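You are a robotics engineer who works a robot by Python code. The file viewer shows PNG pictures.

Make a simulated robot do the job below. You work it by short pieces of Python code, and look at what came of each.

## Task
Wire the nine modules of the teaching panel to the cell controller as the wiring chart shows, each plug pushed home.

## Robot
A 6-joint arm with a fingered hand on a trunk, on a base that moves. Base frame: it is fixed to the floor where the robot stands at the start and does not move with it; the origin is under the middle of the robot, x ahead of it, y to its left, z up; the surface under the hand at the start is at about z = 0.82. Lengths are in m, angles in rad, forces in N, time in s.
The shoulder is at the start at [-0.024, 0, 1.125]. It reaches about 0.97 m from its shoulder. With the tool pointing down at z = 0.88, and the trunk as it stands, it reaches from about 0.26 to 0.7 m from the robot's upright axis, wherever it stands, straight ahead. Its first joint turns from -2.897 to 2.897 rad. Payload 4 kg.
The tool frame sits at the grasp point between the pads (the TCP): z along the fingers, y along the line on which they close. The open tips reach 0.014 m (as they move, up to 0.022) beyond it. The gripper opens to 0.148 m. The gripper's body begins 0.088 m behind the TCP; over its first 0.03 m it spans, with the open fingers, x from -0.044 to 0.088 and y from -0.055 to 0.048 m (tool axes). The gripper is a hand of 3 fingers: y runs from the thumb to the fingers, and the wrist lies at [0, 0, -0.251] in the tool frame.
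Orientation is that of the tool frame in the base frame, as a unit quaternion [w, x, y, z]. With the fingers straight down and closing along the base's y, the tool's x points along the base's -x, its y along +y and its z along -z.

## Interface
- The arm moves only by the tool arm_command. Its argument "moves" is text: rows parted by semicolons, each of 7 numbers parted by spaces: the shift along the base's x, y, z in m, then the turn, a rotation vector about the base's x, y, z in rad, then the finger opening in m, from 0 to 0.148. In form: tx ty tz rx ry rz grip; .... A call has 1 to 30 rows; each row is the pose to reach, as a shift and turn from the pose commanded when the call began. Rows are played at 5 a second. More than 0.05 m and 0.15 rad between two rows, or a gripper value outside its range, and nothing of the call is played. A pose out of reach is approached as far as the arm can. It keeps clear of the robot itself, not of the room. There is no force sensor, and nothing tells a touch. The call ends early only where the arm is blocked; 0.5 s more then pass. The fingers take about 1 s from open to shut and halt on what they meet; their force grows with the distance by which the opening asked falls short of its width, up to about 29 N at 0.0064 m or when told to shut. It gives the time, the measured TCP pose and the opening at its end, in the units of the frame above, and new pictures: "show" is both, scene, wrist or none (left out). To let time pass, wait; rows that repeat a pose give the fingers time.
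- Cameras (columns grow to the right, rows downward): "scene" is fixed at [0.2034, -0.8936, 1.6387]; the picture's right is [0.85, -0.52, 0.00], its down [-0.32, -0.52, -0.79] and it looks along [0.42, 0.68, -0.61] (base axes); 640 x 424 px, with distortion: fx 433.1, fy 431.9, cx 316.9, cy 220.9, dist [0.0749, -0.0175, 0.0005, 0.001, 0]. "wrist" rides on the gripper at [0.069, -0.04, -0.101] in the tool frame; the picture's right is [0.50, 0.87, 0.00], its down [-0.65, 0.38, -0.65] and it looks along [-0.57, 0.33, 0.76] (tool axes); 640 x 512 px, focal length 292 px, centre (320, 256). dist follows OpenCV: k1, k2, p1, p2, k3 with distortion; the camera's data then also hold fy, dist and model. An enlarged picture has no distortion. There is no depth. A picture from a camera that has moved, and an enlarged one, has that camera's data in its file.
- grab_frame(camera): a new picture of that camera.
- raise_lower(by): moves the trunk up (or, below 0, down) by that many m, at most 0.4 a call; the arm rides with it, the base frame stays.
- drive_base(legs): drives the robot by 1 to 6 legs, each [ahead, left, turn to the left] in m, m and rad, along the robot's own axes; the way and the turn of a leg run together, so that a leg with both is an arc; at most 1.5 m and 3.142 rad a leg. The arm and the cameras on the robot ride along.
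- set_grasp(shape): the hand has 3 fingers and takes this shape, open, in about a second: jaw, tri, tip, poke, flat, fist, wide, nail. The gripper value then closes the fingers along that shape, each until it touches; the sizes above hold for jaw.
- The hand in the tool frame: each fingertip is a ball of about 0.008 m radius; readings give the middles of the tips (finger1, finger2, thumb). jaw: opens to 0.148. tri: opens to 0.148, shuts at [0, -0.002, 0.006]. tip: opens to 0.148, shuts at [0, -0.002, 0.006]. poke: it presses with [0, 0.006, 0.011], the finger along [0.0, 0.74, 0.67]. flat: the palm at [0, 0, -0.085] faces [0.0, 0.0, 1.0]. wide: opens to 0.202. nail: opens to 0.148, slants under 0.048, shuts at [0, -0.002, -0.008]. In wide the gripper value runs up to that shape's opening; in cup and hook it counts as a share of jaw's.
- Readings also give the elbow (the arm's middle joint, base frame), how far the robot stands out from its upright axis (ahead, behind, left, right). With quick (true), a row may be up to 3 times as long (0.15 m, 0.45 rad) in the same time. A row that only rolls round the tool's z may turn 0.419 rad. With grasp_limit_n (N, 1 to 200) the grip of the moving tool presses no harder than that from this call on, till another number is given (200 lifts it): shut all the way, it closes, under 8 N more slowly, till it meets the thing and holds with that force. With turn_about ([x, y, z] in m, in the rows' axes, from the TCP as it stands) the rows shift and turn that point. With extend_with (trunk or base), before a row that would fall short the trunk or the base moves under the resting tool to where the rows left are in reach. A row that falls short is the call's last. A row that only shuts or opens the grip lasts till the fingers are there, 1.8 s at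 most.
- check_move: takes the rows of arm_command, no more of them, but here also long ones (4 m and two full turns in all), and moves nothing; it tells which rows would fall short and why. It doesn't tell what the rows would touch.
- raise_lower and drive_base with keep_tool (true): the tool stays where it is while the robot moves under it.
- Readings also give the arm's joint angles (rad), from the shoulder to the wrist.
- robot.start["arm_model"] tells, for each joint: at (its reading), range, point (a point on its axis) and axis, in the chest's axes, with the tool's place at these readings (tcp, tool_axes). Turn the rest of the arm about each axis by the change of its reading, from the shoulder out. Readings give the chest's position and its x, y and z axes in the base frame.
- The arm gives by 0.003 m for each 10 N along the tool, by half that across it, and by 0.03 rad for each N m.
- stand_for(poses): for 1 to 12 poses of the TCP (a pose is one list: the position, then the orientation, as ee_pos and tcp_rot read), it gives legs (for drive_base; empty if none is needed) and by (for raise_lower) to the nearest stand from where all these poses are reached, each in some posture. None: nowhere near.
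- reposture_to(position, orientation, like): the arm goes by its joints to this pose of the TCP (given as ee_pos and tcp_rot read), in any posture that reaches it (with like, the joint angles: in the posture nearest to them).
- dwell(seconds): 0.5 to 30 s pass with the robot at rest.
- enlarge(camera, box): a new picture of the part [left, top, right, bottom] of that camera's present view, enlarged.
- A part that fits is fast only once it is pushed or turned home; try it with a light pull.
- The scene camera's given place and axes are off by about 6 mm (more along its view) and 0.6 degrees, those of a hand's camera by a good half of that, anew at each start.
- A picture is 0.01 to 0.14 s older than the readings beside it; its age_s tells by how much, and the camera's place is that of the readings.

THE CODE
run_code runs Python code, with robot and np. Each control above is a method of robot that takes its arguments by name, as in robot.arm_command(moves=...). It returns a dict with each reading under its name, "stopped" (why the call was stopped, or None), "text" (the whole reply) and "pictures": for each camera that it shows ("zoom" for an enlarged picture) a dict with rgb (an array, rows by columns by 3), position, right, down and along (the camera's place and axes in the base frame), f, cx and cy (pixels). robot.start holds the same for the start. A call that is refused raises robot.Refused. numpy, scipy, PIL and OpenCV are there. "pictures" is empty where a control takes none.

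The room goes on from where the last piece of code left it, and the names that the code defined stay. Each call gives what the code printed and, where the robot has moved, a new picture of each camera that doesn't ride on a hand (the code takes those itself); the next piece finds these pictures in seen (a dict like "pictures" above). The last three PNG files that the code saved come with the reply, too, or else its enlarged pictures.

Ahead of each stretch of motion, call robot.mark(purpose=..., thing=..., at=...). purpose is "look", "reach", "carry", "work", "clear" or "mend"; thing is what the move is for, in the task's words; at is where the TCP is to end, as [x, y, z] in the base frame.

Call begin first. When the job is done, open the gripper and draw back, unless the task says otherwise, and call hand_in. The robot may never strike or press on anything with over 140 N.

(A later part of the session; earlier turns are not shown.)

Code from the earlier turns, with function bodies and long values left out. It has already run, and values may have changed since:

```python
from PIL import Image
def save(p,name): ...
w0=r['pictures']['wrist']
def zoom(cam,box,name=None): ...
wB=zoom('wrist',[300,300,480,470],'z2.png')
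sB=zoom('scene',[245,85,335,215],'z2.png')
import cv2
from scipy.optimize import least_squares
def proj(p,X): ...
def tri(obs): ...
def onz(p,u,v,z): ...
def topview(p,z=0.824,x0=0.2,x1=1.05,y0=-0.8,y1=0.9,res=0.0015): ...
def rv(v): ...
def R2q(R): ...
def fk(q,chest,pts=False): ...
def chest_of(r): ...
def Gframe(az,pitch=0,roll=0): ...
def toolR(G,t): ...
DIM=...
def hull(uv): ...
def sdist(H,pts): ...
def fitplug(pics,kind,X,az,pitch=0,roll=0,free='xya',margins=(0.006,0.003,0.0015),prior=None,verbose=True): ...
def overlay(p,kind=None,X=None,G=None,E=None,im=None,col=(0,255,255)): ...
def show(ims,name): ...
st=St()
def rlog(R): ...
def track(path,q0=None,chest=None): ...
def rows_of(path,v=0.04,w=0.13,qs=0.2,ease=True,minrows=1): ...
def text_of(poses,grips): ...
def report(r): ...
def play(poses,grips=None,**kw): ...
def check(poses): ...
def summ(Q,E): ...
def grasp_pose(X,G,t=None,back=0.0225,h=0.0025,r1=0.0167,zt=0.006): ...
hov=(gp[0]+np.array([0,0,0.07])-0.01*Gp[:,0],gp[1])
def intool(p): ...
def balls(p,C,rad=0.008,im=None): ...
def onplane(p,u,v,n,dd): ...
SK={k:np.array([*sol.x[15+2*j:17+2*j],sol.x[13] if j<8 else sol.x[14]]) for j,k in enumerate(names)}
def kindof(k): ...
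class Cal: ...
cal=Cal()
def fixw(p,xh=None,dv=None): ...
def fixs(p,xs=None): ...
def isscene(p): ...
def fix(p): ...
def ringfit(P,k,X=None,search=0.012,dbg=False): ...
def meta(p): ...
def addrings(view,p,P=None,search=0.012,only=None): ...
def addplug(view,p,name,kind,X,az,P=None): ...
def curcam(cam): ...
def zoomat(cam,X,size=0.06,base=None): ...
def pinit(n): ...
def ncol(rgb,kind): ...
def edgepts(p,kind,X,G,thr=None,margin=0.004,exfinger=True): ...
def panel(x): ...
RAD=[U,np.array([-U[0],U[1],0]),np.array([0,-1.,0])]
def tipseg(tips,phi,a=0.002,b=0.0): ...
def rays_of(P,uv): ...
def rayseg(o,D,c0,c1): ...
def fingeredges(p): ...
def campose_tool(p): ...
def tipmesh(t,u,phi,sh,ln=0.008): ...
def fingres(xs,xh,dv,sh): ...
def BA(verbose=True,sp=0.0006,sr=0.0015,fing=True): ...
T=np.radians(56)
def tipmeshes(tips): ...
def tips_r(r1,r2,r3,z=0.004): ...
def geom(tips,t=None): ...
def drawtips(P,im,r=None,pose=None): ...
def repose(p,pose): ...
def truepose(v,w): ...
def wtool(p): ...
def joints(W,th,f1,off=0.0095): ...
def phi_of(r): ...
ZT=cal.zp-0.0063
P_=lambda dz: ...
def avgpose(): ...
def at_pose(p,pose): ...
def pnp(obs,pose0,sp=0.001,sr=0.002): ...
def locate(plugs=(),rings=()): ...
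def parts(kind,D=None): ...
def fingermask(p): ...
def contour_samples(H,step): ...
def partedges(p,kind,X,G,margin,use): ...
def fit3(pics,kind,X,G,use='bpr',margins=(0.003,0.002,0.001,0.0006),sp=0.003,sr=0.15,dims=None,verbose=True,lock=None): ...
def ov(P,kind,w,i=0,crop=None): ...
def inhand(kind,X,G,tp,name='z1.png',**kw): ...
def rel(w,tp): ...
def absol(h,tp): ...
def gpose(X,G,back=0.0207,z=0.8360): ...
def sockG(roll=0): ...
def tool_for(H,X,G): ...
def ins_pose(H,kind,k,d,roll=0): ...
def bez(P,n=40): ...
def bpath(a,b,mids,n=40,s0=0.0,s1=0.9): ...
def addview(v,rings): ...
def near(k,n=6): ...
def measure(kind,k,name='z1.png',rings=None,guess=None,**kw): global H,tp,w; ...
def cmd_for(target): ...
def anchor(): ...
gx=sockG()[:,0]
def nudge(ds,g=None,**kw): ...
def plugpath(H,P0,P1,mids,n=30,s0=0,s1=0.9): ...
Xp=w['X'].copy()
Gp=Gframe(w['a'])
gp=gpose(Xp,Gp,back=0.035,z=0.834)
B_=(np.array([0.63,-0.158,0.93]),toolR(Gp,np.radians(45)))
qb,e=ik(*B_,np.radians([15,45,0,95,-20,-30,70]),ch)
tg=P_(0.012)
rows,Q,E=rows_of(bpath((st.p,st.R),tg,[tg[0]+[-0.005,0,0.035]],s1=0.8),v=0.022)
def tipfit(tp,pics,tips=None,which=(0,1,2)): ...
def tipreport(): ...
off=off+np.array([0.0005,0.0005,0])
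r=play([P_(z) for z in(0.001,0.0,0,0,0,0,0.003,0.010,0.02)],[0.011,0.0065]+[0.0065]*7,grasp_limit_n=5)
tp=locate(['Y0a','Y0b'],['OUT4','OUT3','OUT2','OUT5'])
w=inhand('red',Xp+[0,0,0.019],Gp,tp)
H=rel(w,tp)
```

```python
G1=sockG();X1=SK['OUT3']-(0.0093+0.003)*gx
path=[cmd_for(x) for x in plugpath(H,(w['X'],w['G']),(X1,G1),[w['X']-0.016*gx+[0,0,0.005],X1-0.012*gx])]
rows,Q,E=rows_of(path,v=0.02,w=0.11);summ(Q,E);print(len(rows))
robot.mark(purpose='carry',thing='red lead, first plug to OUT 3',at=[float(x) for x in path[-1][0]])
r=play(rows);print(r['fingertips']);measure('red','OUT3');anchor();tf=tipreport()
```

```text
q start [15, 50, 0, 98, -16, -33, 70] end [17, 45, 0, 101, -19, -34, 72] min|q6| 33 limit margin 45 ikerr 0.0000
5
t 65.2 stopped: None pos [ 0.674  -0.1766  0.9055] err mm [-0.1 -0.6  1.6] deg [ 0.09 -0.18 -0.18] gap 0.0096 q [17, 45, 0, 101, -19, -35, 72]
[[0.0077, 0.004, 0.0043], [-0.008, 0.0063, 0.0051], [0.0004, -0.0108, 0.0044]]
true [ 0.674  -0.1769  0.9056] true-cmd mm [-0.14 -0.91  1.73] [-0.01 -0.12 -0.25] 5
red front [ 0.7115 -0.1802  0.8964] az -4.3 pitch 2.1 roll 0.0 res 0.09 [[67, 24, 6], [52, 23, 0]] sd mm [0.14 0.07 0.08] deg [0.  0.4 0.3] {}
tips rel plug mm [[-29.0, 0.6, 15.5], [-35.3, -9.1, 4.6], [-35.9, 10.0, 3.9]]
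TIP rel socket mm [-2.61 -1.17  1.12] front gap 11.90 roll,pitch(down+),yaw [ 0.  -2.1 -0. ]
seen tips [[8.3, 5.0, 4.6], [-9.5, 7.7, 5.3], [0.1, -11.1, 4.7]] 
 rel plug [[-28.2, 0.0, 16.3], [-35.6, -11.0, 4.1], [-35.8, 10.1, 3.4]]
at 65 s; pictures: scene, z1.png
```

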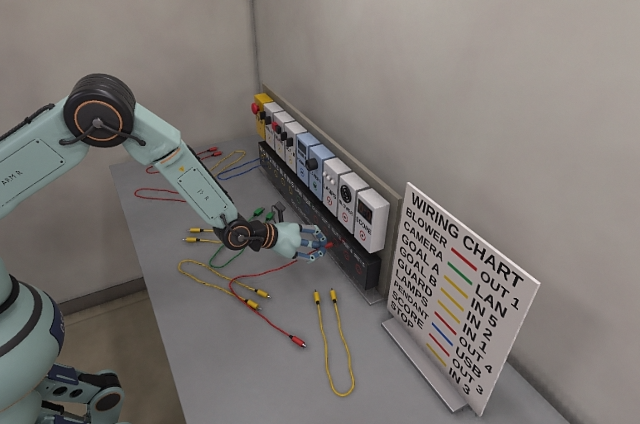

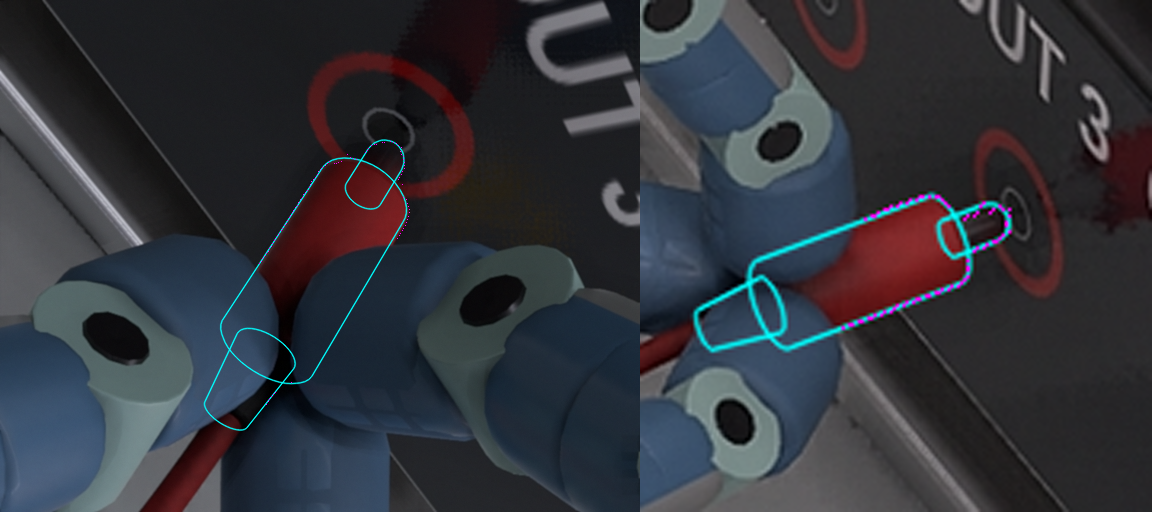

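```python
robot.mark(purpose='work',thing='red lead, first plug into OUT 3',at=[float(x) for x in ins_pose(H,'red','OUT3',-0.0093)[0]])
e=np.array([-2.61,-1.17,1.12])
r=nudge([[0.8,1.2,-1.2],[3,1.2,-1.3],[11.5,1.2,-1.8]]);print(r['fingertips']);measure('red','OUT3',use='br');tf=tipreport()
```

```text
t 66.3 stopped: None pos [ 0.6826 -0.1759  0.9026] err mm [-3.1 -0.2  0.5] deg [ 0.08  0.13 -0.26] gap 0.0097 q [17, 46, 0, 99, -19, -33, 72]
[[0.0077, 0.004, 0.0043], [-0.0088, 0.0046, 0.0048], [0.0004, -0.0108, 0.0044]]
true [ 0.6824 -0.1764  0.9031] true-cmd mm [-3.25 -0.71  1.09] [ 0.03  0.1  -0.28] 4
red front [ 0.7182 -0.1796  0.895 ] az -5.2 pitch 6.2 roll 0.1 res 0.10 [[60, 0, 0], [48, 0, 0]] sd mm [0.14 0.17 0.22] deg [0.  1.2 0.9] {}
tips rel plug mm [[-26.1, 0.2, 16.3], [-34.3, -8.4, 4.8], [-34.1, 9.5, 5.2]]
TIP rel socket mm [ 3.98 -0.21  0.39] front gap 5.27 roll,pitch(down+),yaw [ 0.1 -6.2 -0.9]
seen tips [[8.2, 4.9, 4.6], [-9.9, 6.5, 5.7], [0.0, -11.2, 4.8]] 
 rel plug [[-25.4, -0.4, 16.9], [-33.6, -10.7, 4.2], [-34.0, 9.7, 4.5]]
at 66 s; pictures: scene, z1.png
```

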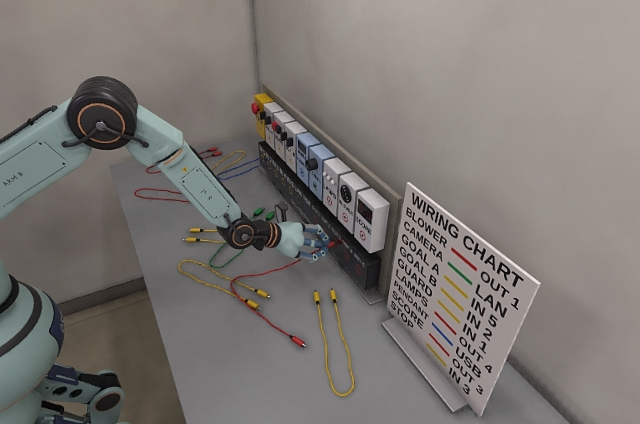

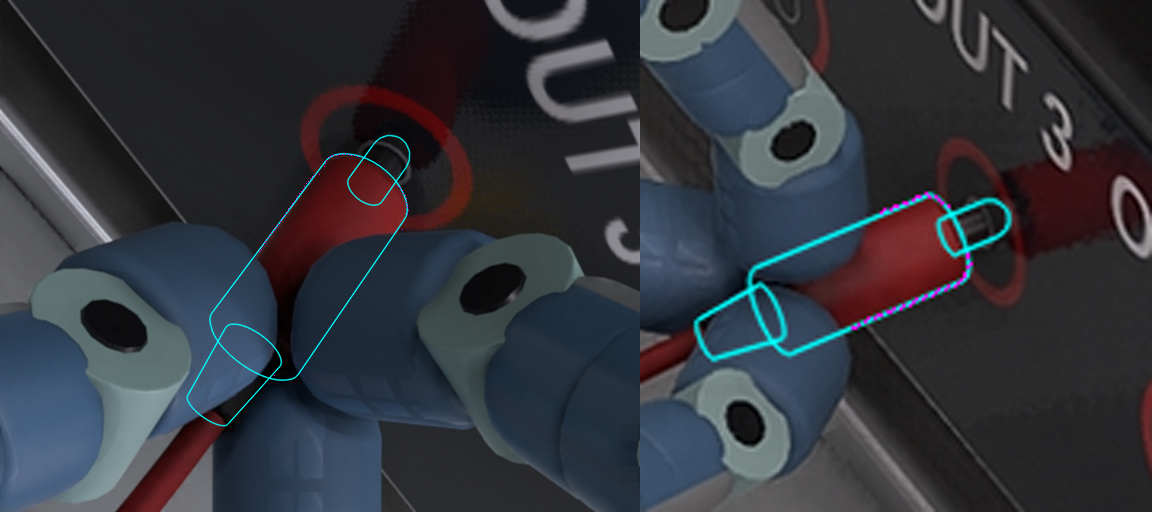

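```python
r=nudge([[5,0,1.5]]);print(r['fingertips']);measure('red','OUT3',use='br');tf=tipreport()
```

```text
t 66.8 stopped: None pos [ 0.6845 -0.1763  0.9027] err mm [-6.2 -0.3 -0.9] deg [ 0.11  0.21 -0.37] gap 0.0097 q [17, 46, 0, 99, -19, -32, 73]
[[0.0058, 0.0033, 0.0032], [-0.0075, 0.0052, 0.005], [0.0004, -0.0108, 0.0044]]
true [ 0.6847 -0.1762  0.9039] true-cmd mm [-6.   -0.22  0.38] [ 0.06  0.23 -0.31] 4
red front [ 0.7198 -0.1795  0.8955] az -4.7 pitch 4.9 roll 0.1 res 0.09 [[55, 0, 6], [50, 0, 0]] sd mm [0.13 0.12 0.19] deg [0.  0.9 0.6] {}
tips rel plug mm [[-27.9, 0.3, 15.0], [-32.9, -7.9, 5.4], [-33.5, 9.9, 4.8]]
TIP rel socket mm [5.6  0.02 0.62] front gap 3.66 roll,pitch(down+),yaw [ 0.1 -4.9 -0.5]
seen tips [[6.4, 3.7, 3.4], [-9.7, 7.0, 5.3], [0.2, -10.5, 4.5]] 
 rel plug [[-27.3, 0.2, 15.5], [-33.3, -10.6, 4.4], [-33.4, 9.6, 4.7]]
at 67 s; pictures: scene, z1.png
```

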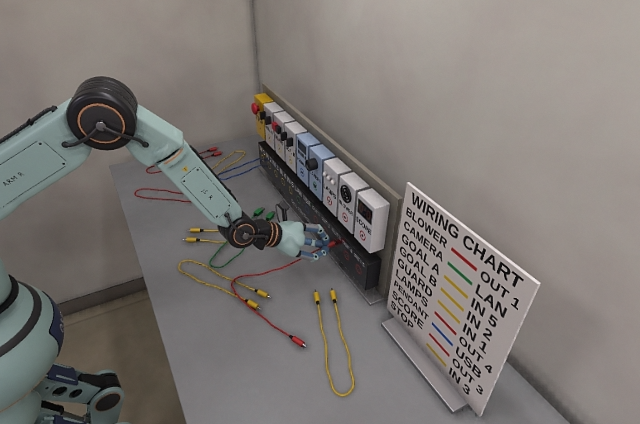

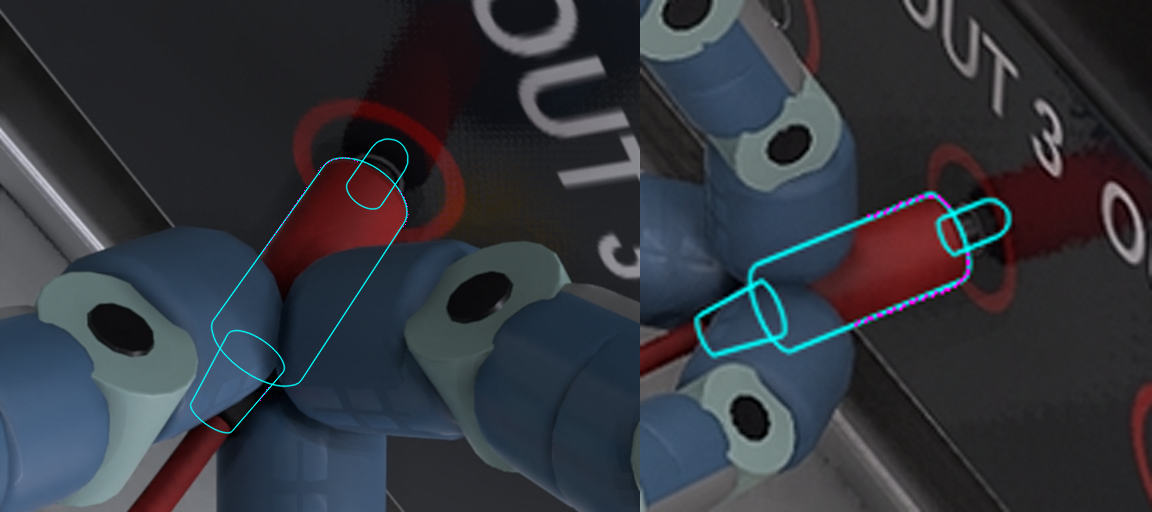

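```python
r=robot.dwell(seconds=0.5);st.r=r;report(r);print(r['fingertips']);measure('red','OUT3',use='br');tf=tipreport()
ps=zoomat('scene',w['X']);p=zoomat('wrist',w['X'],0.04)
show([overlay(p),cv2.resize(overlay(ps)[150:270,240:390],(640,512),interpolation=cv2.INTER_CUBIC)],'z2.png')
```

```text
t 67.3 stopped: None pos [ 0.6846 -0.1763  0.9027] err mm [-6.1 -0.3 -0.9] deg [ 0.21  0.23 -0.32] gap 0.0097 q [17, 46, 0, 99, -19, -32, 73]
[[0.0058, 0.0033, 0.0032], [-0.0081, 0.0045, 0.0049], [0.0004, -0.0108, 0.0044]]
true [ 0.6848 -0.1762  0.904 ] true-cmd mm [-5.9  -0.21  0.45] [ 0.07  0.26 -0.31] 4
red front [ 0.7198 -0.1795  0.8955] az -4.9 pitch 5.2 roll 0.1 res 0.09 [[57, 0, 5], [50, 0, 0]] sd mm [0.11 0.12 0.18] deg [0.  0.8 0.6] {}
tips rel plug mm [[-27.7, 0.2, 15.1], [-33.3, -7.7, 4.9], [-33.4, 9.8, 4.9]]
TIP rel socket mm [ 5.61 -0.02  0.72] front gap 3.65 roll,pitch(down+),yaw [ 0.1 -5.2 -0.7]
seen tips [[6.2, 3.6, 3.5], [-9.8, 6.9, 5.3], [0.2, -10.6, 4.5]] 
 rel plug [[-27.2, 0.1, 15.4], [-33.2, -10.7, 4.4], [-33.4, 9.5, 4.8]]
at 67 s; pictures: scene, z1.png, z2.png
```

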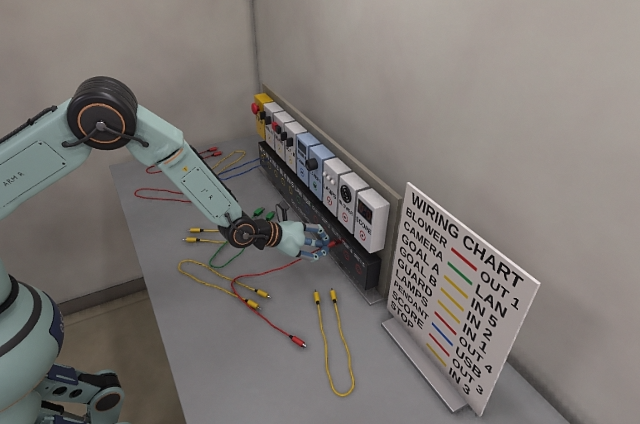

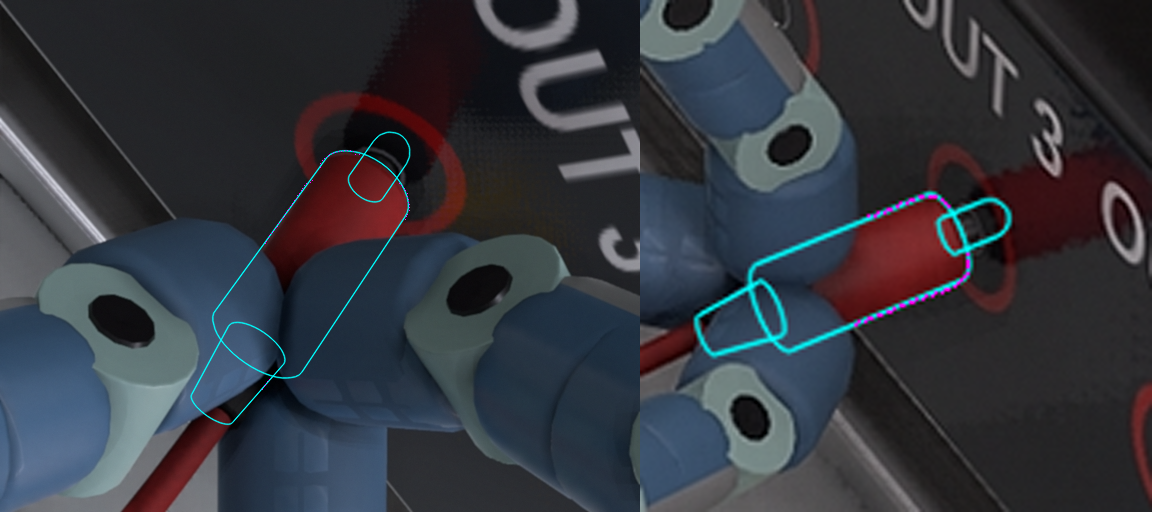

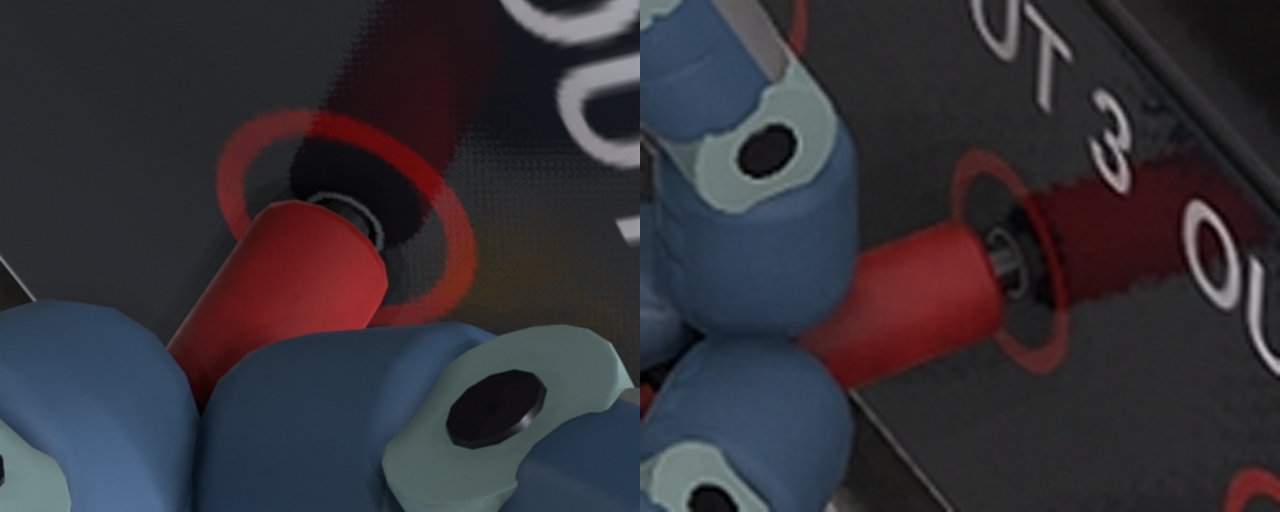

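```python
r=nudge([[0,0.2,1.8],[0,0.4,3.3]]);print(r['fingertips']);measure('red','OUT3',use='br');tf=tipreport()
def closeup(X,name='z2.png'):
    ps=zoomat('scene',X);p=zoomat('wrist',X,0.04);c=proj(fix(ps),X).astype(int)
    show([overlay(p),cv2.resize(overlay(ps)[max(0,c[1]-60):c[1]+60,max(0,c[0]-85):c[0]+65],(640,512),interpolation=cv2.INTER_CUBIC)],name)
closeup(w['X'])
```

```text
t 68.0 stopped: None pos [ 0.6858 -0.176   0.9057] err mm [-4.9 -0.4 -1.2] deg [ 0.21  0.23 -0.32] gap 0.0101 q [17, 46, 0, 99, -19, -32, 73]
[[0.0058, 0.0033, 0.0032], [-0.0096, 0.006, 0.0049], [0.0004, -0.0108, 0.0044]]
true [ 0.6855 -0.1764  0.9069] true-cmd mm [-5.2  -0.79  0.07] [-0.    0.3  -0.36] 5
red front [ 0.7202 -0.1796  0.8961] az -4.4 pitch 0.0 roll 0.0 res 0.08 [[55, 0, 3], [48, 0, 0]] sd mm [0.12 0.12 0.2 ] deg [0.  1.  0.7] {}
tips rel plug mm [[-28.7, 0.3, 15.0], [-33.7, -9.6, 3.8], [-33.3, 10.0, 4.3]]
TIP rel socket mm [6.07 0.07 0.42] front gap 3.23 roll,pitch(down+),yaw [ 0.  -0.  -0.1]
seen tips [[6.5, 3.7, 3.4], [-9.8, 7.0, 5.1], [0.4, -10.8, 3.9]] 
 rel plug [[-28.1, 0.2, 15.5], [-33.4, -10.6, 3.9], [-33.7, 10.0, 4.6]]
at 68 s; pictures: scene, z1.png, z2.png
```

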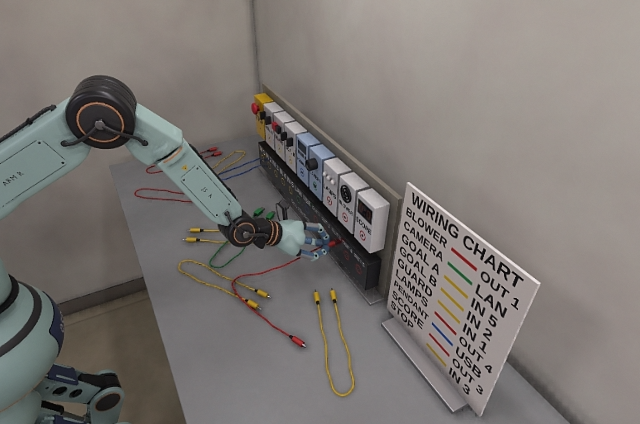

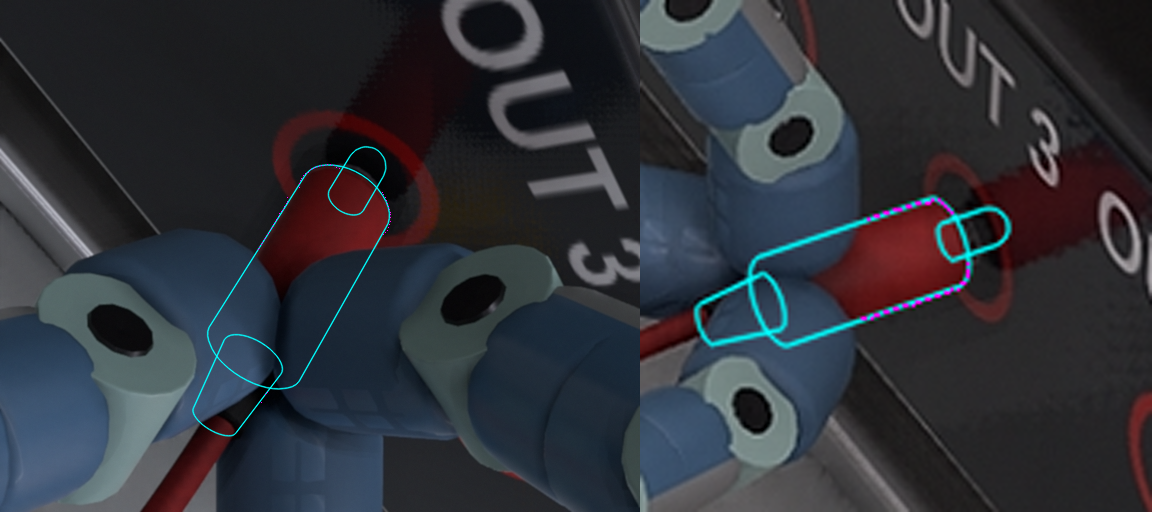

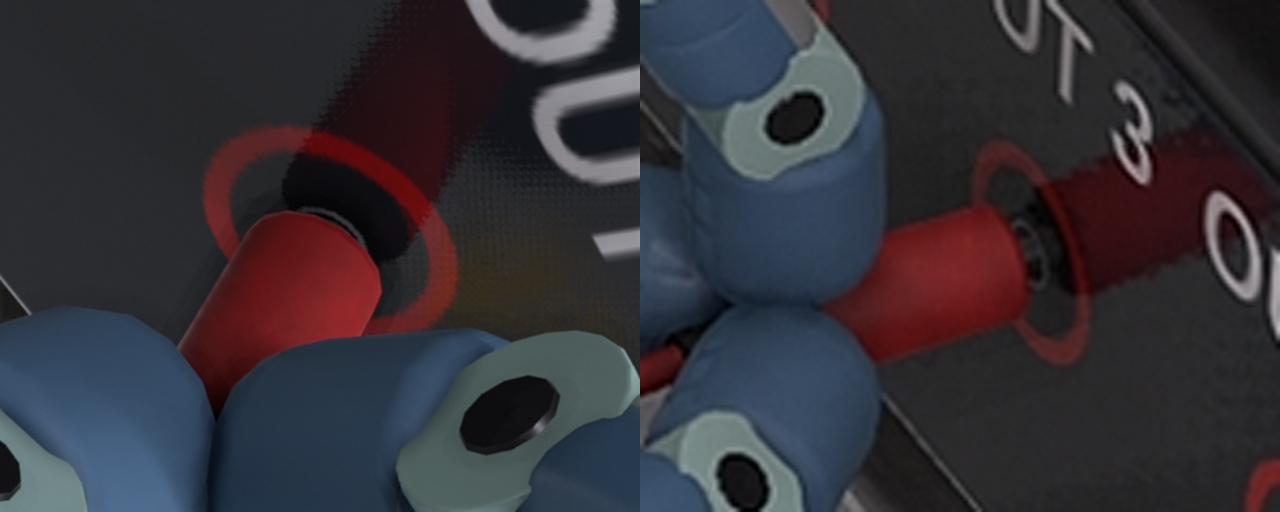

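```python
def panelcheck(ks=('SCORE','OUT5','LAMPS','GOALA','IN2')):
    for k in ks:
        P=fix(zoomat('scene',SK[k]));o=ringfit(P,k,search=0.008)
        if o: print(k,'px shift',np.round(o['uv']-proj(P,SK[k]),2),end='; ')
    print()
panelcheck()
r=nudge([[4,0,0]]);print(r['fingertips']);measure('red','OUT3',use='br');tf=tipreport();closeup(w['X']);panelcheck()
```

```text
SCORE px shift [0.15 0.27]; OUT5 px shift [0.23 0.02]; LAMPS px shift [0.1  0.03]; GOALA px shift [-0.02  0.11]; IN2 px shift [-0.17 -0.02]; 
t 68.6 stopped: None pos [ 0.6891 -0.1765  0.9061] err mm [-5.6 -0.6 -0.8] deg [ 0.08  0.36 -0.14] gap 0.0102 q [17, 46, 0, 98, -19, -32, 73]
[[0.0058, 0.0033, 0.0032], [-0.0096, 0.006, 0.0049], [0.0004, -0.0108, 0.0044]]
true [ 0.6893 -0.1768  0.907 ] true-cmd mm [-5.43 -0.83  0.19] [-0.    0.33 -0.35] 6
red front [ 0.724  -0.1799  0.896 ] az -4.2 pitch -1.2 roll 0.0 res 0.08 [[60, 0, 6], [42, 0, 0]] sd mm [0.19 0.12 0.16] deg [0.  0.9 0.6] {}
tips rel plug mm [[-29.0, 0.4, 14.6], [-33.9, -9.5, 3.3], [-33.4, 10.1, 3.8]]
TIP rel socket mm [9.87 0.08 0.11] front gap -0.57 roll,pitch(down+),yaw [0.  1.2 0.1]
seen tips [[6.4, 3.8, 3.5], [-9.8, 7.2, 5.2], [0.4, -10.7, 3.9]] 
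 rel plug [[-28.4, 0.2, 15.1], [-33.5, -10.6, 3.5], [-33.8, 10.0, 4.1]]
SCORE px shift [0.15 0.26]; OUT5 px shift [0.23 0.01]; LAMPS px shift [0.1  0.05]; GOALA px shift [-0.02  0.12]; IN2 px shift [-0.18 -0.02];
at 69 s; pictures: scene, z1.png, z2.png
```

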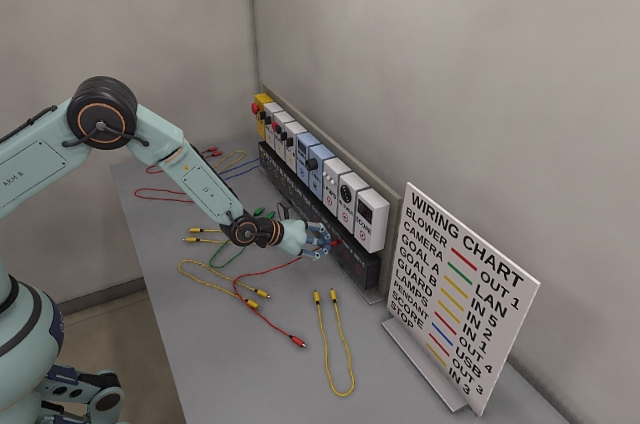

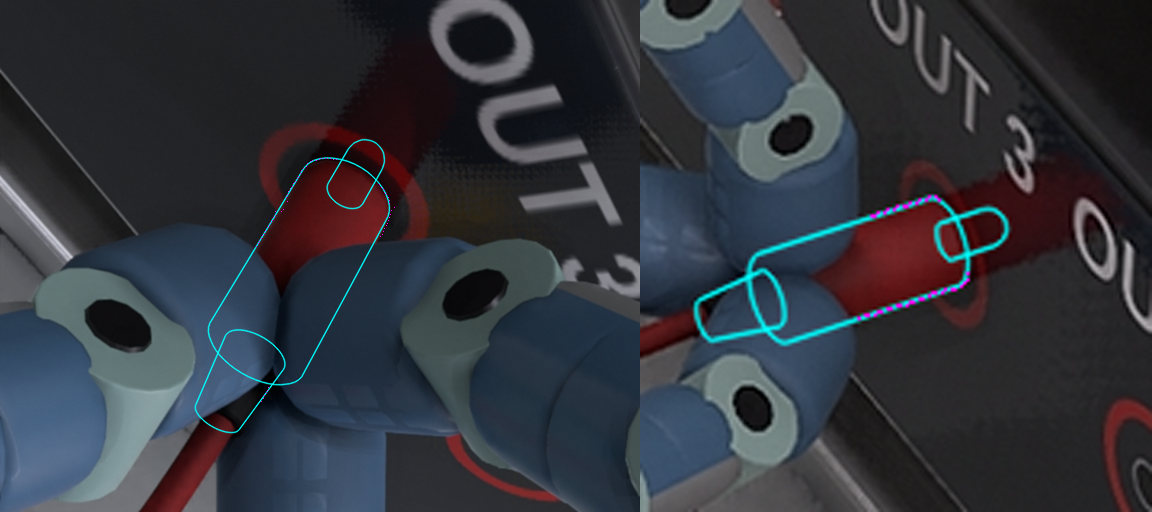

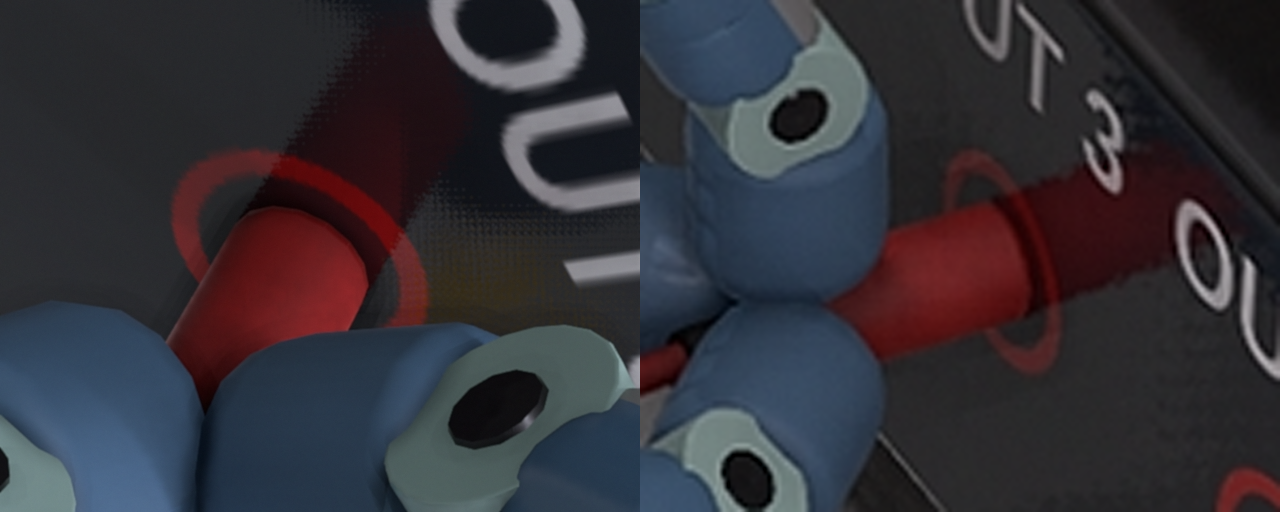

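```python
r=nudge([[1.5,0,0]]);measure('red','OUT3',use='br')
r=nudge([[-5,0,0],[-9.5,0,0]]);print(r['fingertips']);measure('red','OUT3',use='br',guess=(w['X'],w['G']));closeup(w['X'])
```

```text
t 69.0 stopped: None pos [ 0.6893 -0.1766  0.9058] err mm [-6.9 -0.6 -1.1] deg [ 0.08  0.36 -0.14] gap 0.0103 q [17, 46, 0, 98, -19, -32, 73]
true [ 0.6895 -0.1769  0.9068] true-cmd mm [-6.68 -0.88 -0.08] [-0.01  0.35 -0.34] 6
red front [ 0.724  -0.1799  0.8959] az -4.0 pitch -0.5 roll -0.0 res 0.08 [[60, 0, 5], [41, 0, 0]] sd mm [0.15 0.12 0.15] deg [0.  1.  0.7] {}
tips rel plug mm [[-28.6, 0.3, 14.7], [-33.6, -9.5, 3.5], [-33.1, 10.0, 4.0]]
TIP rel socket mm [9.92 0.07 0.2 ] front gap -0.62 roll,pitch(down+),yaw [-0.   0.5  0.2]
t 69.8 stopped: None pos [ 0.6869 -0.1755  0.9061] err mm [ 0.2 -0.2 -0.8] deg [ 0.04 -0.06 -0.37] gap 0.0089 q [17, 46, 0, 99, -19, -33, 72]
[[0.0058, 0.0033, 0.0032], [-0.0078, 0.0083, 0.0053], [-0.0004, -0.0097, 0.0054]]
true [ 0.687  -0.1754  0.907 ] true-cmd mm [ 0.29 -0.06  0.11] [-0.05 -0.07 -0.32] 5
red front [ 0.724  -0.1798  0.8958] az -4.7 pitch -1.4 roll -0.0 res 0.11 [[66, 0, 4], [47, 0, 0]] sd mm [0.22 0.13 0.16] deg [0.  1.  0.8] {}
tips rel plug mm [[-31.5, 1.2, 14.5], [-34.5, -9.8, 5.3], [-35.1, 9.5, 3.0]]
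TIP rel socket mm [ 9.91  0.07 -0.04] front gap -0.62 roll,pitch(down+),yaw [-0.   1.4 -0.5]
at 70 s; pictures: scene, z1.png, z2.png
```

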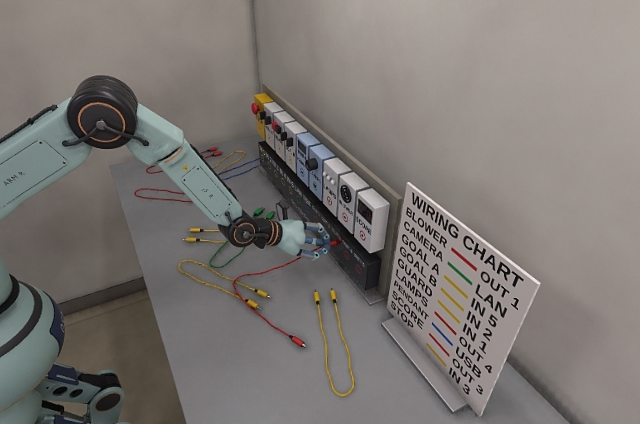

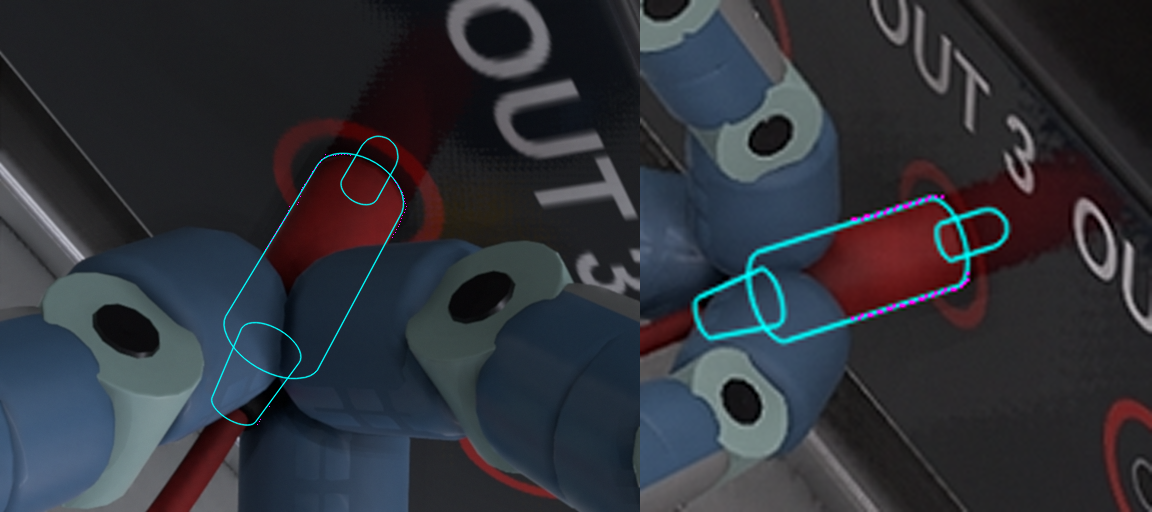

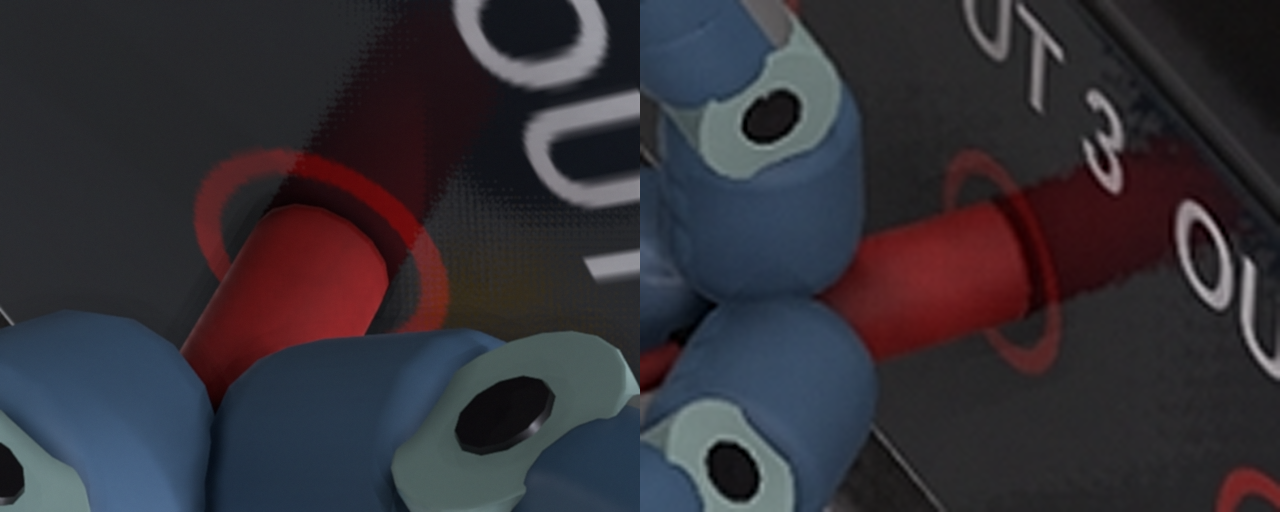

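```python
DONE={'OUT3':'red'}
def mosaic(x0=0.2,x1=0.92,y0=-0.62,y1=0.72,res=0.001,z=None,boxes=None):
    z=cal.zp if z is None else z;im=None
    for b_ in boxes or ([0,0,640,424],[100,110,313,251],[120,200,333,341],[180,283,393,424],[250,200,463,341]):
        p_=zoom('scene',b_);i2,g=topview(fix(p_),z,x0,x1,y0,y1,res)
        if im is None: im=i2
        else: m=cv2.erode((i2.sum(2)>0).astype(np.uint8),np.ones((7,7)))>0;im[m]=i2[m]
    return im,g
def showmap(name='z1.png',**kw):
    im,g=mosaic(**kw);x1,y1,res=g;o=im.copy()
    for x in np.arange(0.2,0.95,0.1):
        r_=int((x1-x)/res);cv2.line(o,(0,r_),(14,r_),(255,255,255),1);cv2.putText(o,'%.1f'%x,(16,r_+4),0,0.45,(0,255,255),1)
        for y in np.arange(-0.6,0.8,0.1): cv2.drawMarker(o,(int((y1-y)/res),r_),(255,255,255),cv2.MARKER_CROSS,5,1)
    for y in np.arange(-0.6,0.8,0.1): cv2.putText(o,'%.1f'%y,(int((y1-y)/res)-12,14),0,0.45,(0,255,255),1)
    Image.fromarray(o).save(name);return im,g
im,g=showmap()
F=fix(zoom('scene',[0,0,640,424]));save(F,'z2.png')
```

```text
at 70 s; pictures: z1.png, z2.png
```

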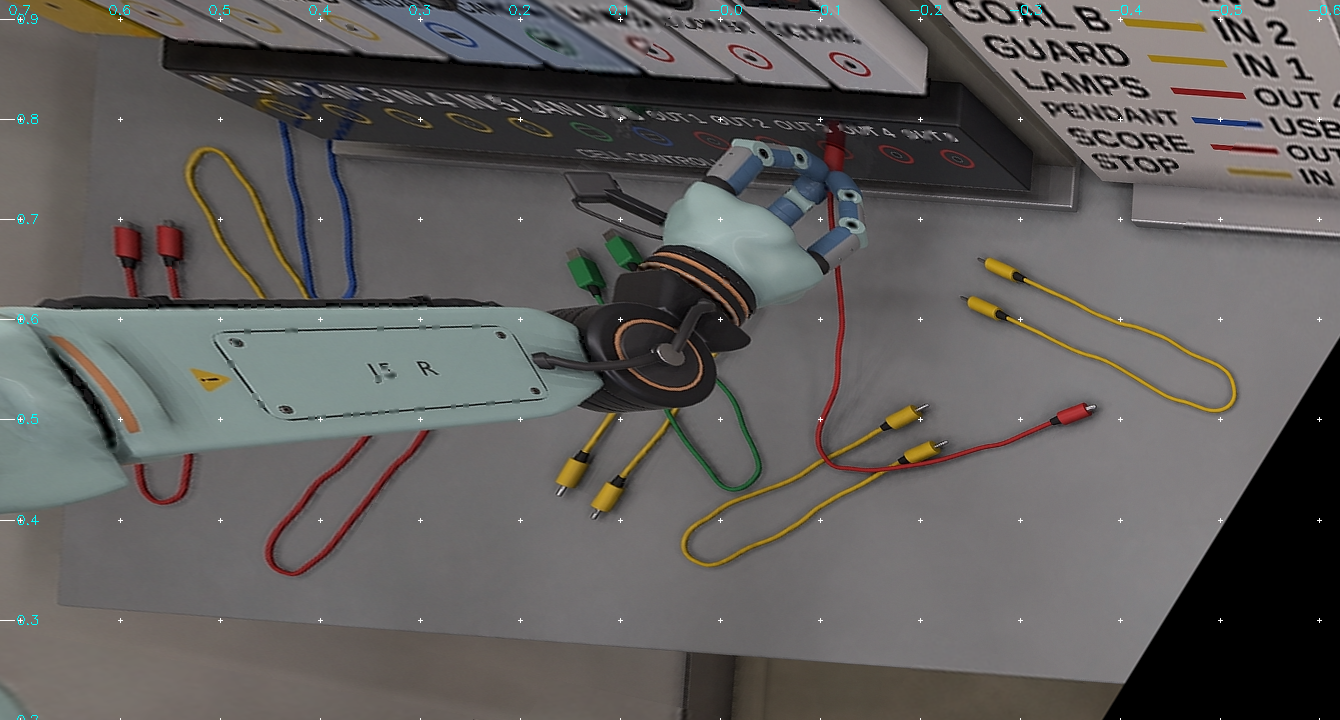

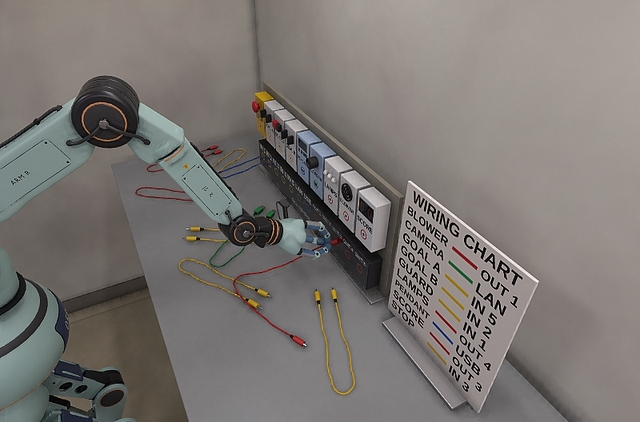

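```python
zb=zoom('scene',[0,270,230,424],'z1.png');zc=zoom('scene',[90,0,330,200],'z2.png')
Z=fix(zb)
W0=fixw(w0,dv=cal.dv['w0'])
for uv in((497,50),(520,30),(480,66)): print('w0 floor',[onz(W0,*uv,z_) for z_ in(0.05,0.15,0.25)])
for uv in((128,400),(118,378),(70,375)): print('scene',[onz(F,*uv,z_) for z_ in(0.05,0.15,0.25)])
print('left wall foot',onz(F,75,312,0),onz(F,145,290,0))
print('table back',onz(F,540,392,0.821),onz(F,570,422,0.821),onz(F,255,133,0.821))
SB,WB=fix(sB),fixw(wB,dv=cal.dv['w0']);G_=sockG()
for nm,o in(('stop btn',[(SB,204,76),(WB,470,405)]),('lens',[(SB,380,258),(WB,30,275)]),('goalB fork',[(SB,316,184),(WB,212,328)])):
    X,e=tri(o);print(nm,X,G_.T@(X-SK['PENDANT']),np.round(e,4))
```

```text
w0 floor [array([0.0098, 0.3065, 0.05  ]), array([0.0266, 0.259 , 0.15  ]), array([0.0433, 0.2114, 0.25  ])]
w0 floor [array([-0.0679,  0.3277,  0.05  ]), array([-0.0451,  0.2785,  0.15  ]), array([-0.0223,  0.2293,  0.25  ])]
w0 floor [array([0.0737, 0.2929, 0.05  ]), array([0.0854, 0.2464, 0.15  ]), array([0.0972, 0.1999, 0.25  ])]
scene [array([0.0895, 0.2647, 0.05  ]), array([0.0973, 0.1923, 0.15  ]), array([0.105 , 0.1199, 0.25  ])]
scene [array([0.0782, 0.3829, 0.05  ]), array([0.0867, 0.3031, 0.15  ]), array([0.0951, 0.2233, 0.25  ])]
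scene [array([-0.0832,  0.4987,  0.05  ]), array([-0.0646,  0.4116,  0.15  ]), array([-0.046 ,  0.3245,  0.25  ])]
left wall foot [-0.0206  0.8949  0.    ] [0.3013 0.8643 0.    ]
table back [ 0.8652 -0.7167  0.821 ] [ 0.8598 -0.7871  0.821 ] [0.873  0.6342 0.821 ]
stop btn [0.7446 0.3234 1.0781] [-0.0161  0.3076  0.0724] [0.0003 0.0003]
lens [ 0.7006 -0.0802  1.0884] [-0.03   -0.0982  0.0828] [0.0008 0.0008]
goalB fork [0.7279 0.0697 1.0782] [-0.014   0.0533  0.0725] [0.0001 0.0001]
at 70 s; pictures: z1.png, z2.png
```

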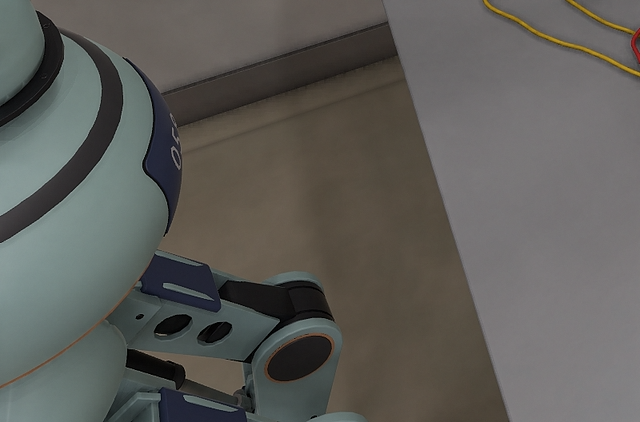

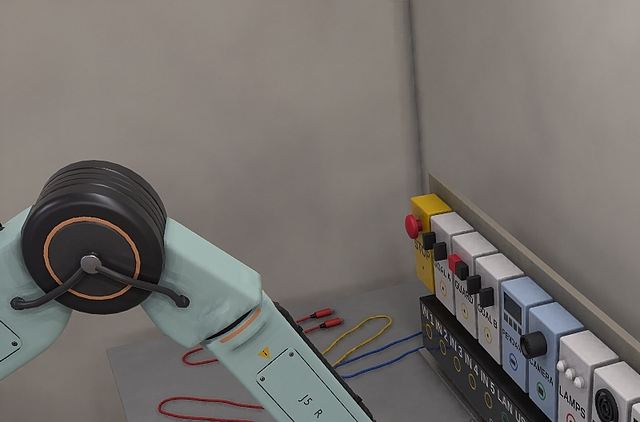

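```python
HS=[(np.array([0,0,0.004]),0.02,'tips')]+[(u*0.052+[0,0,-0.044],0.014,'knuckle') for u in RAD]+[(u*0.03+[0,0,-0.016],0.011,'knuckle') for u in RAD]+[(np.array([0,0,-0.11]),0.048,'palm'),(np.array([0,0,-0.17]),0.042,'flange'),(np.array([0.076,-0.044,-0.108]),0.026,'cam')]
def boxd(c,lo,hi): return np.linalg.norm(np.maximum(0,np.maximum(np.array(lo)-c,c-np.array(hi))))
def clearance(path,Q,chest=None,skip=()):
    chest=chest or chest_of(st.r);G=sockG();O=SK['PENDANT'];best={}
    for i,((p,R),q) in enumerate(zip(path,Q)):
        J=fk(q,chest,True);S=[(p+R@c,r_,n) for c,r_,n in HS]
        fa=(J[5]-J[4])/np.linalg.norm(J[5]-J[4]);a6=np.cross(fa,R[:,2]);a6/=max(1e-6,np.linalg.norm(a6))
        S+=[(J[5]+a6*d_,0.056,'wrist') for d_ in(-0.03,0.03)]+[(J[5]+(J[4]-J[5])*s_,0.06,'forearm') for s_ in(0.3,0.6,1)]
        for c,r_,n in S:
            l=G.T@(c-O);d={'panel':boxd(l,[0,-0.352,-0.2],[0.08,0.352,0.115]),'board':boxd(l,[0.04,-0.375,-0.2],[0.08,0.375,0.135]),'knobs':min(boxd(l,[-0.021,0.04,0.052],[0,0.335,0.093]),boxd(l,[-0.032,-0.096,0.06],[0,-0.06,0.10])),
               'chart':boxd(c,[0.69,-0.72,0.8],[0.83,-0.40,1.2]),'wall':min(0.90-c[0]+0.074*c[1],0.85-c[1])}
            if n not in('tips','knuckle'): d['table']=c[2]-0.821
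            for k in DONE:
                if k not in skip: d['plugs']=min(d.get('plugs',9),boxd(G.T@(c-SK[k]),[-0.042,-0.008,-0.008],[0,0.008,0.008]))
            for o,v in d.items():
                if v-r_<best.get(o,(9,))[0]: best[o]=(round(v-r_,3),n,round(i/(len(path)-1),2))
    print('clear',{k:(float(v[0]),)+v[1:] for k,v in best.items() if v[0]<0.06});return best
def azof(R): return np.arctan2(R[1,2],R[0,2])
def turnpath(a,b,mids,n=50,s0=0.0,s1=0.9,turn=None):
    P=bez([a[0]]+list(mids)+[b[0]],n);da=(azof(b[1])-azof(a[1])+np.pi)%(2*np.pi)-np.pi
    if turn and da*turn<0: da+=turn*2*np.pi
    w_=rlog(a[1].T@rv([0,0,-da])@b[1]);s=np.clip((np.linspace(0,1,n)-s0)/(s1-s0),0,1);s=0.6*s+0.4*(3*s*s-2*s**3)
    return [(p,rv([0,0,da*x])@a[1]@rv(w_*x)) for p,x in zip(P,s)]
def plan(path,skip=(),**kw):
    rows,Q,E=rows_of(path,**kw);summ(Q,E);b=clearance(path,Q,skip=skip);print(len(rows),'rows');return rows
def findplug(kind,c,azd,name='z1.png',free='xya'):
    az=np.radians(azd);X=np.r_[c,ZT+(DIM[kind].get('r') or DIM[kind]['h']/2)]+DIM[kind]['L']/2*Gframe(az)[:,0]
    P=fix(zoomat('scene',X));w_=fitplug([P],kind,X,az,margins=(0.01,0.005,0.003,0.0015),verbose=False)
    w_=fitplug([P],kind,w_['X'],w_['a'],margins=(0.003,0.0015),verbose=False,free=free)
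    w_=fit3([P],kind,w_['X'],w_['G'],use='br',margins=(0.0015,0.001),lock=[2,3,4]);w_['kind']=kind
    im=ov(P,kind,w_,0,110);show([im,cv2.resize(overlay(P),(777,512))],name);return w_
H_NOM=(toolR(np.eye(3),T).T@np.array([0.0358,0,-0.0104]),toolR(np.eye(3),T).T)
tgt=findplug('red',[0.533,0.267],-42)
gp=gpose(tgt['X'],tgt['G'],back=0.0345,z=0.834);hov=(gp[0]+[0,0,0.016],gp[1])
a0=(st.p-0.003*gx,st.R)
path=turnpath(a0,hov,[a0[0]-0.09*gx+[0,0,0.07],a0[0]-0.16*gx+[0,0.1,0.09],hov[0]+[0,-0.03,0.13]],s0=0.15,s1=0.85)
rows=plan(path,skip=['OUT3']);print(check(rows))
```

```text
Traceback (most recent call last):
  File "code70", line 34, in <module>
    tgt=findplug('red',[0.533,0.267],-42)
  File "code70", line 29, in findplug
    P=fix(zoomat('scene',X));w_=fitplug([P],kind,X,az,margins=(0.01,0.005,0.003,0.0015),verbose=False)
                                ~~~~~~~^^^^^^^^^^^^^^^^^^^^^^^^^^^^^^^^^^^^^^^^^^^^^^^^^^^^^^^^^^^^^^^
  File "code11", line 65, in fitplug
    s=least_squares(f,x,loss='cauchy',f_scale=mg*150,x_scale=[0.05 if k in'apr' else 0.001 for k in free]);x=s.x
  File "code11", line 64, in f
    return np.concatenate(r)
           ~~~~~~~~~~~~~~^^^
ValueError: need at least one array to concatenate
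at 70 s; pictures: 905_zoom.png
```

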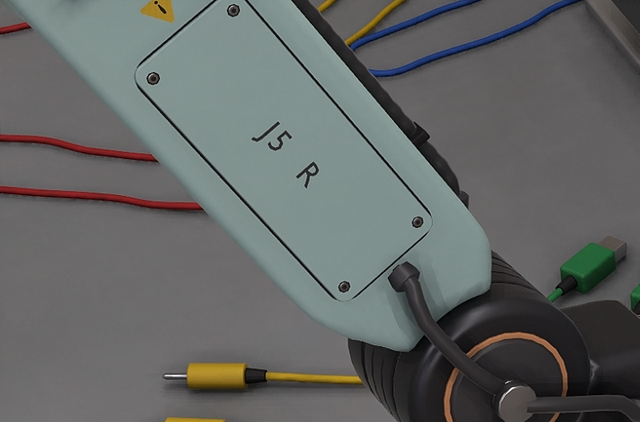

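```python
def mk(kind,C,azd):
    G=Gframe(np.radians(azd));return dict(kind=kind,X=np.r_[C[:2],ZT+(DIM[kind].get('r') or DIM[kind]['h']/2)]+DIM[kind]['L']/2*G[:,0],G=G,a=np.radians(azd))
tgt=mk('red',cal.pts['R2b'],-42)
gp=gpose(tgt['X'],tgt['G'],back=0.0345,z=0.834);hov=(gp[0]+[0,0,0.016],gp[1]);print(gp[0])
a0=(st.p-0.003*gx,st.R)
path=turnpath(a0,hov,[a0[0]-0.09*gx+[0,0,0.07],a0[0]-0.16*gx+[0,0.1,0.09],hov[0]+[0,-0.03,0.13]],s0=0.15,s1=0.85)
rows=plan(path,skip=['OUT3']);print(check(rows))
```

```text
[0.5144 0.278  0.834 ]
q start [17, 46, 0, 99, -19, -33, 73] end [-46, 58, 0, 85, 105, -65, 24] min|q6| 33 limit margin 19 ikerr 0.0000
clear {'panel': (0.016, 'tips', 0.0), 'board': (0.056, 'tips', 0.0), 'table': (0.043, 'palm', 1.0)}
18 rows
every row is in reach
fingertips at the last pose, as now bent (base frame): [[0.519, 0.274, 0.854], [0.509, 0.268, 0.845], [0.521, 0.283, 0.843]]
at 70 s; pictures: scene
```

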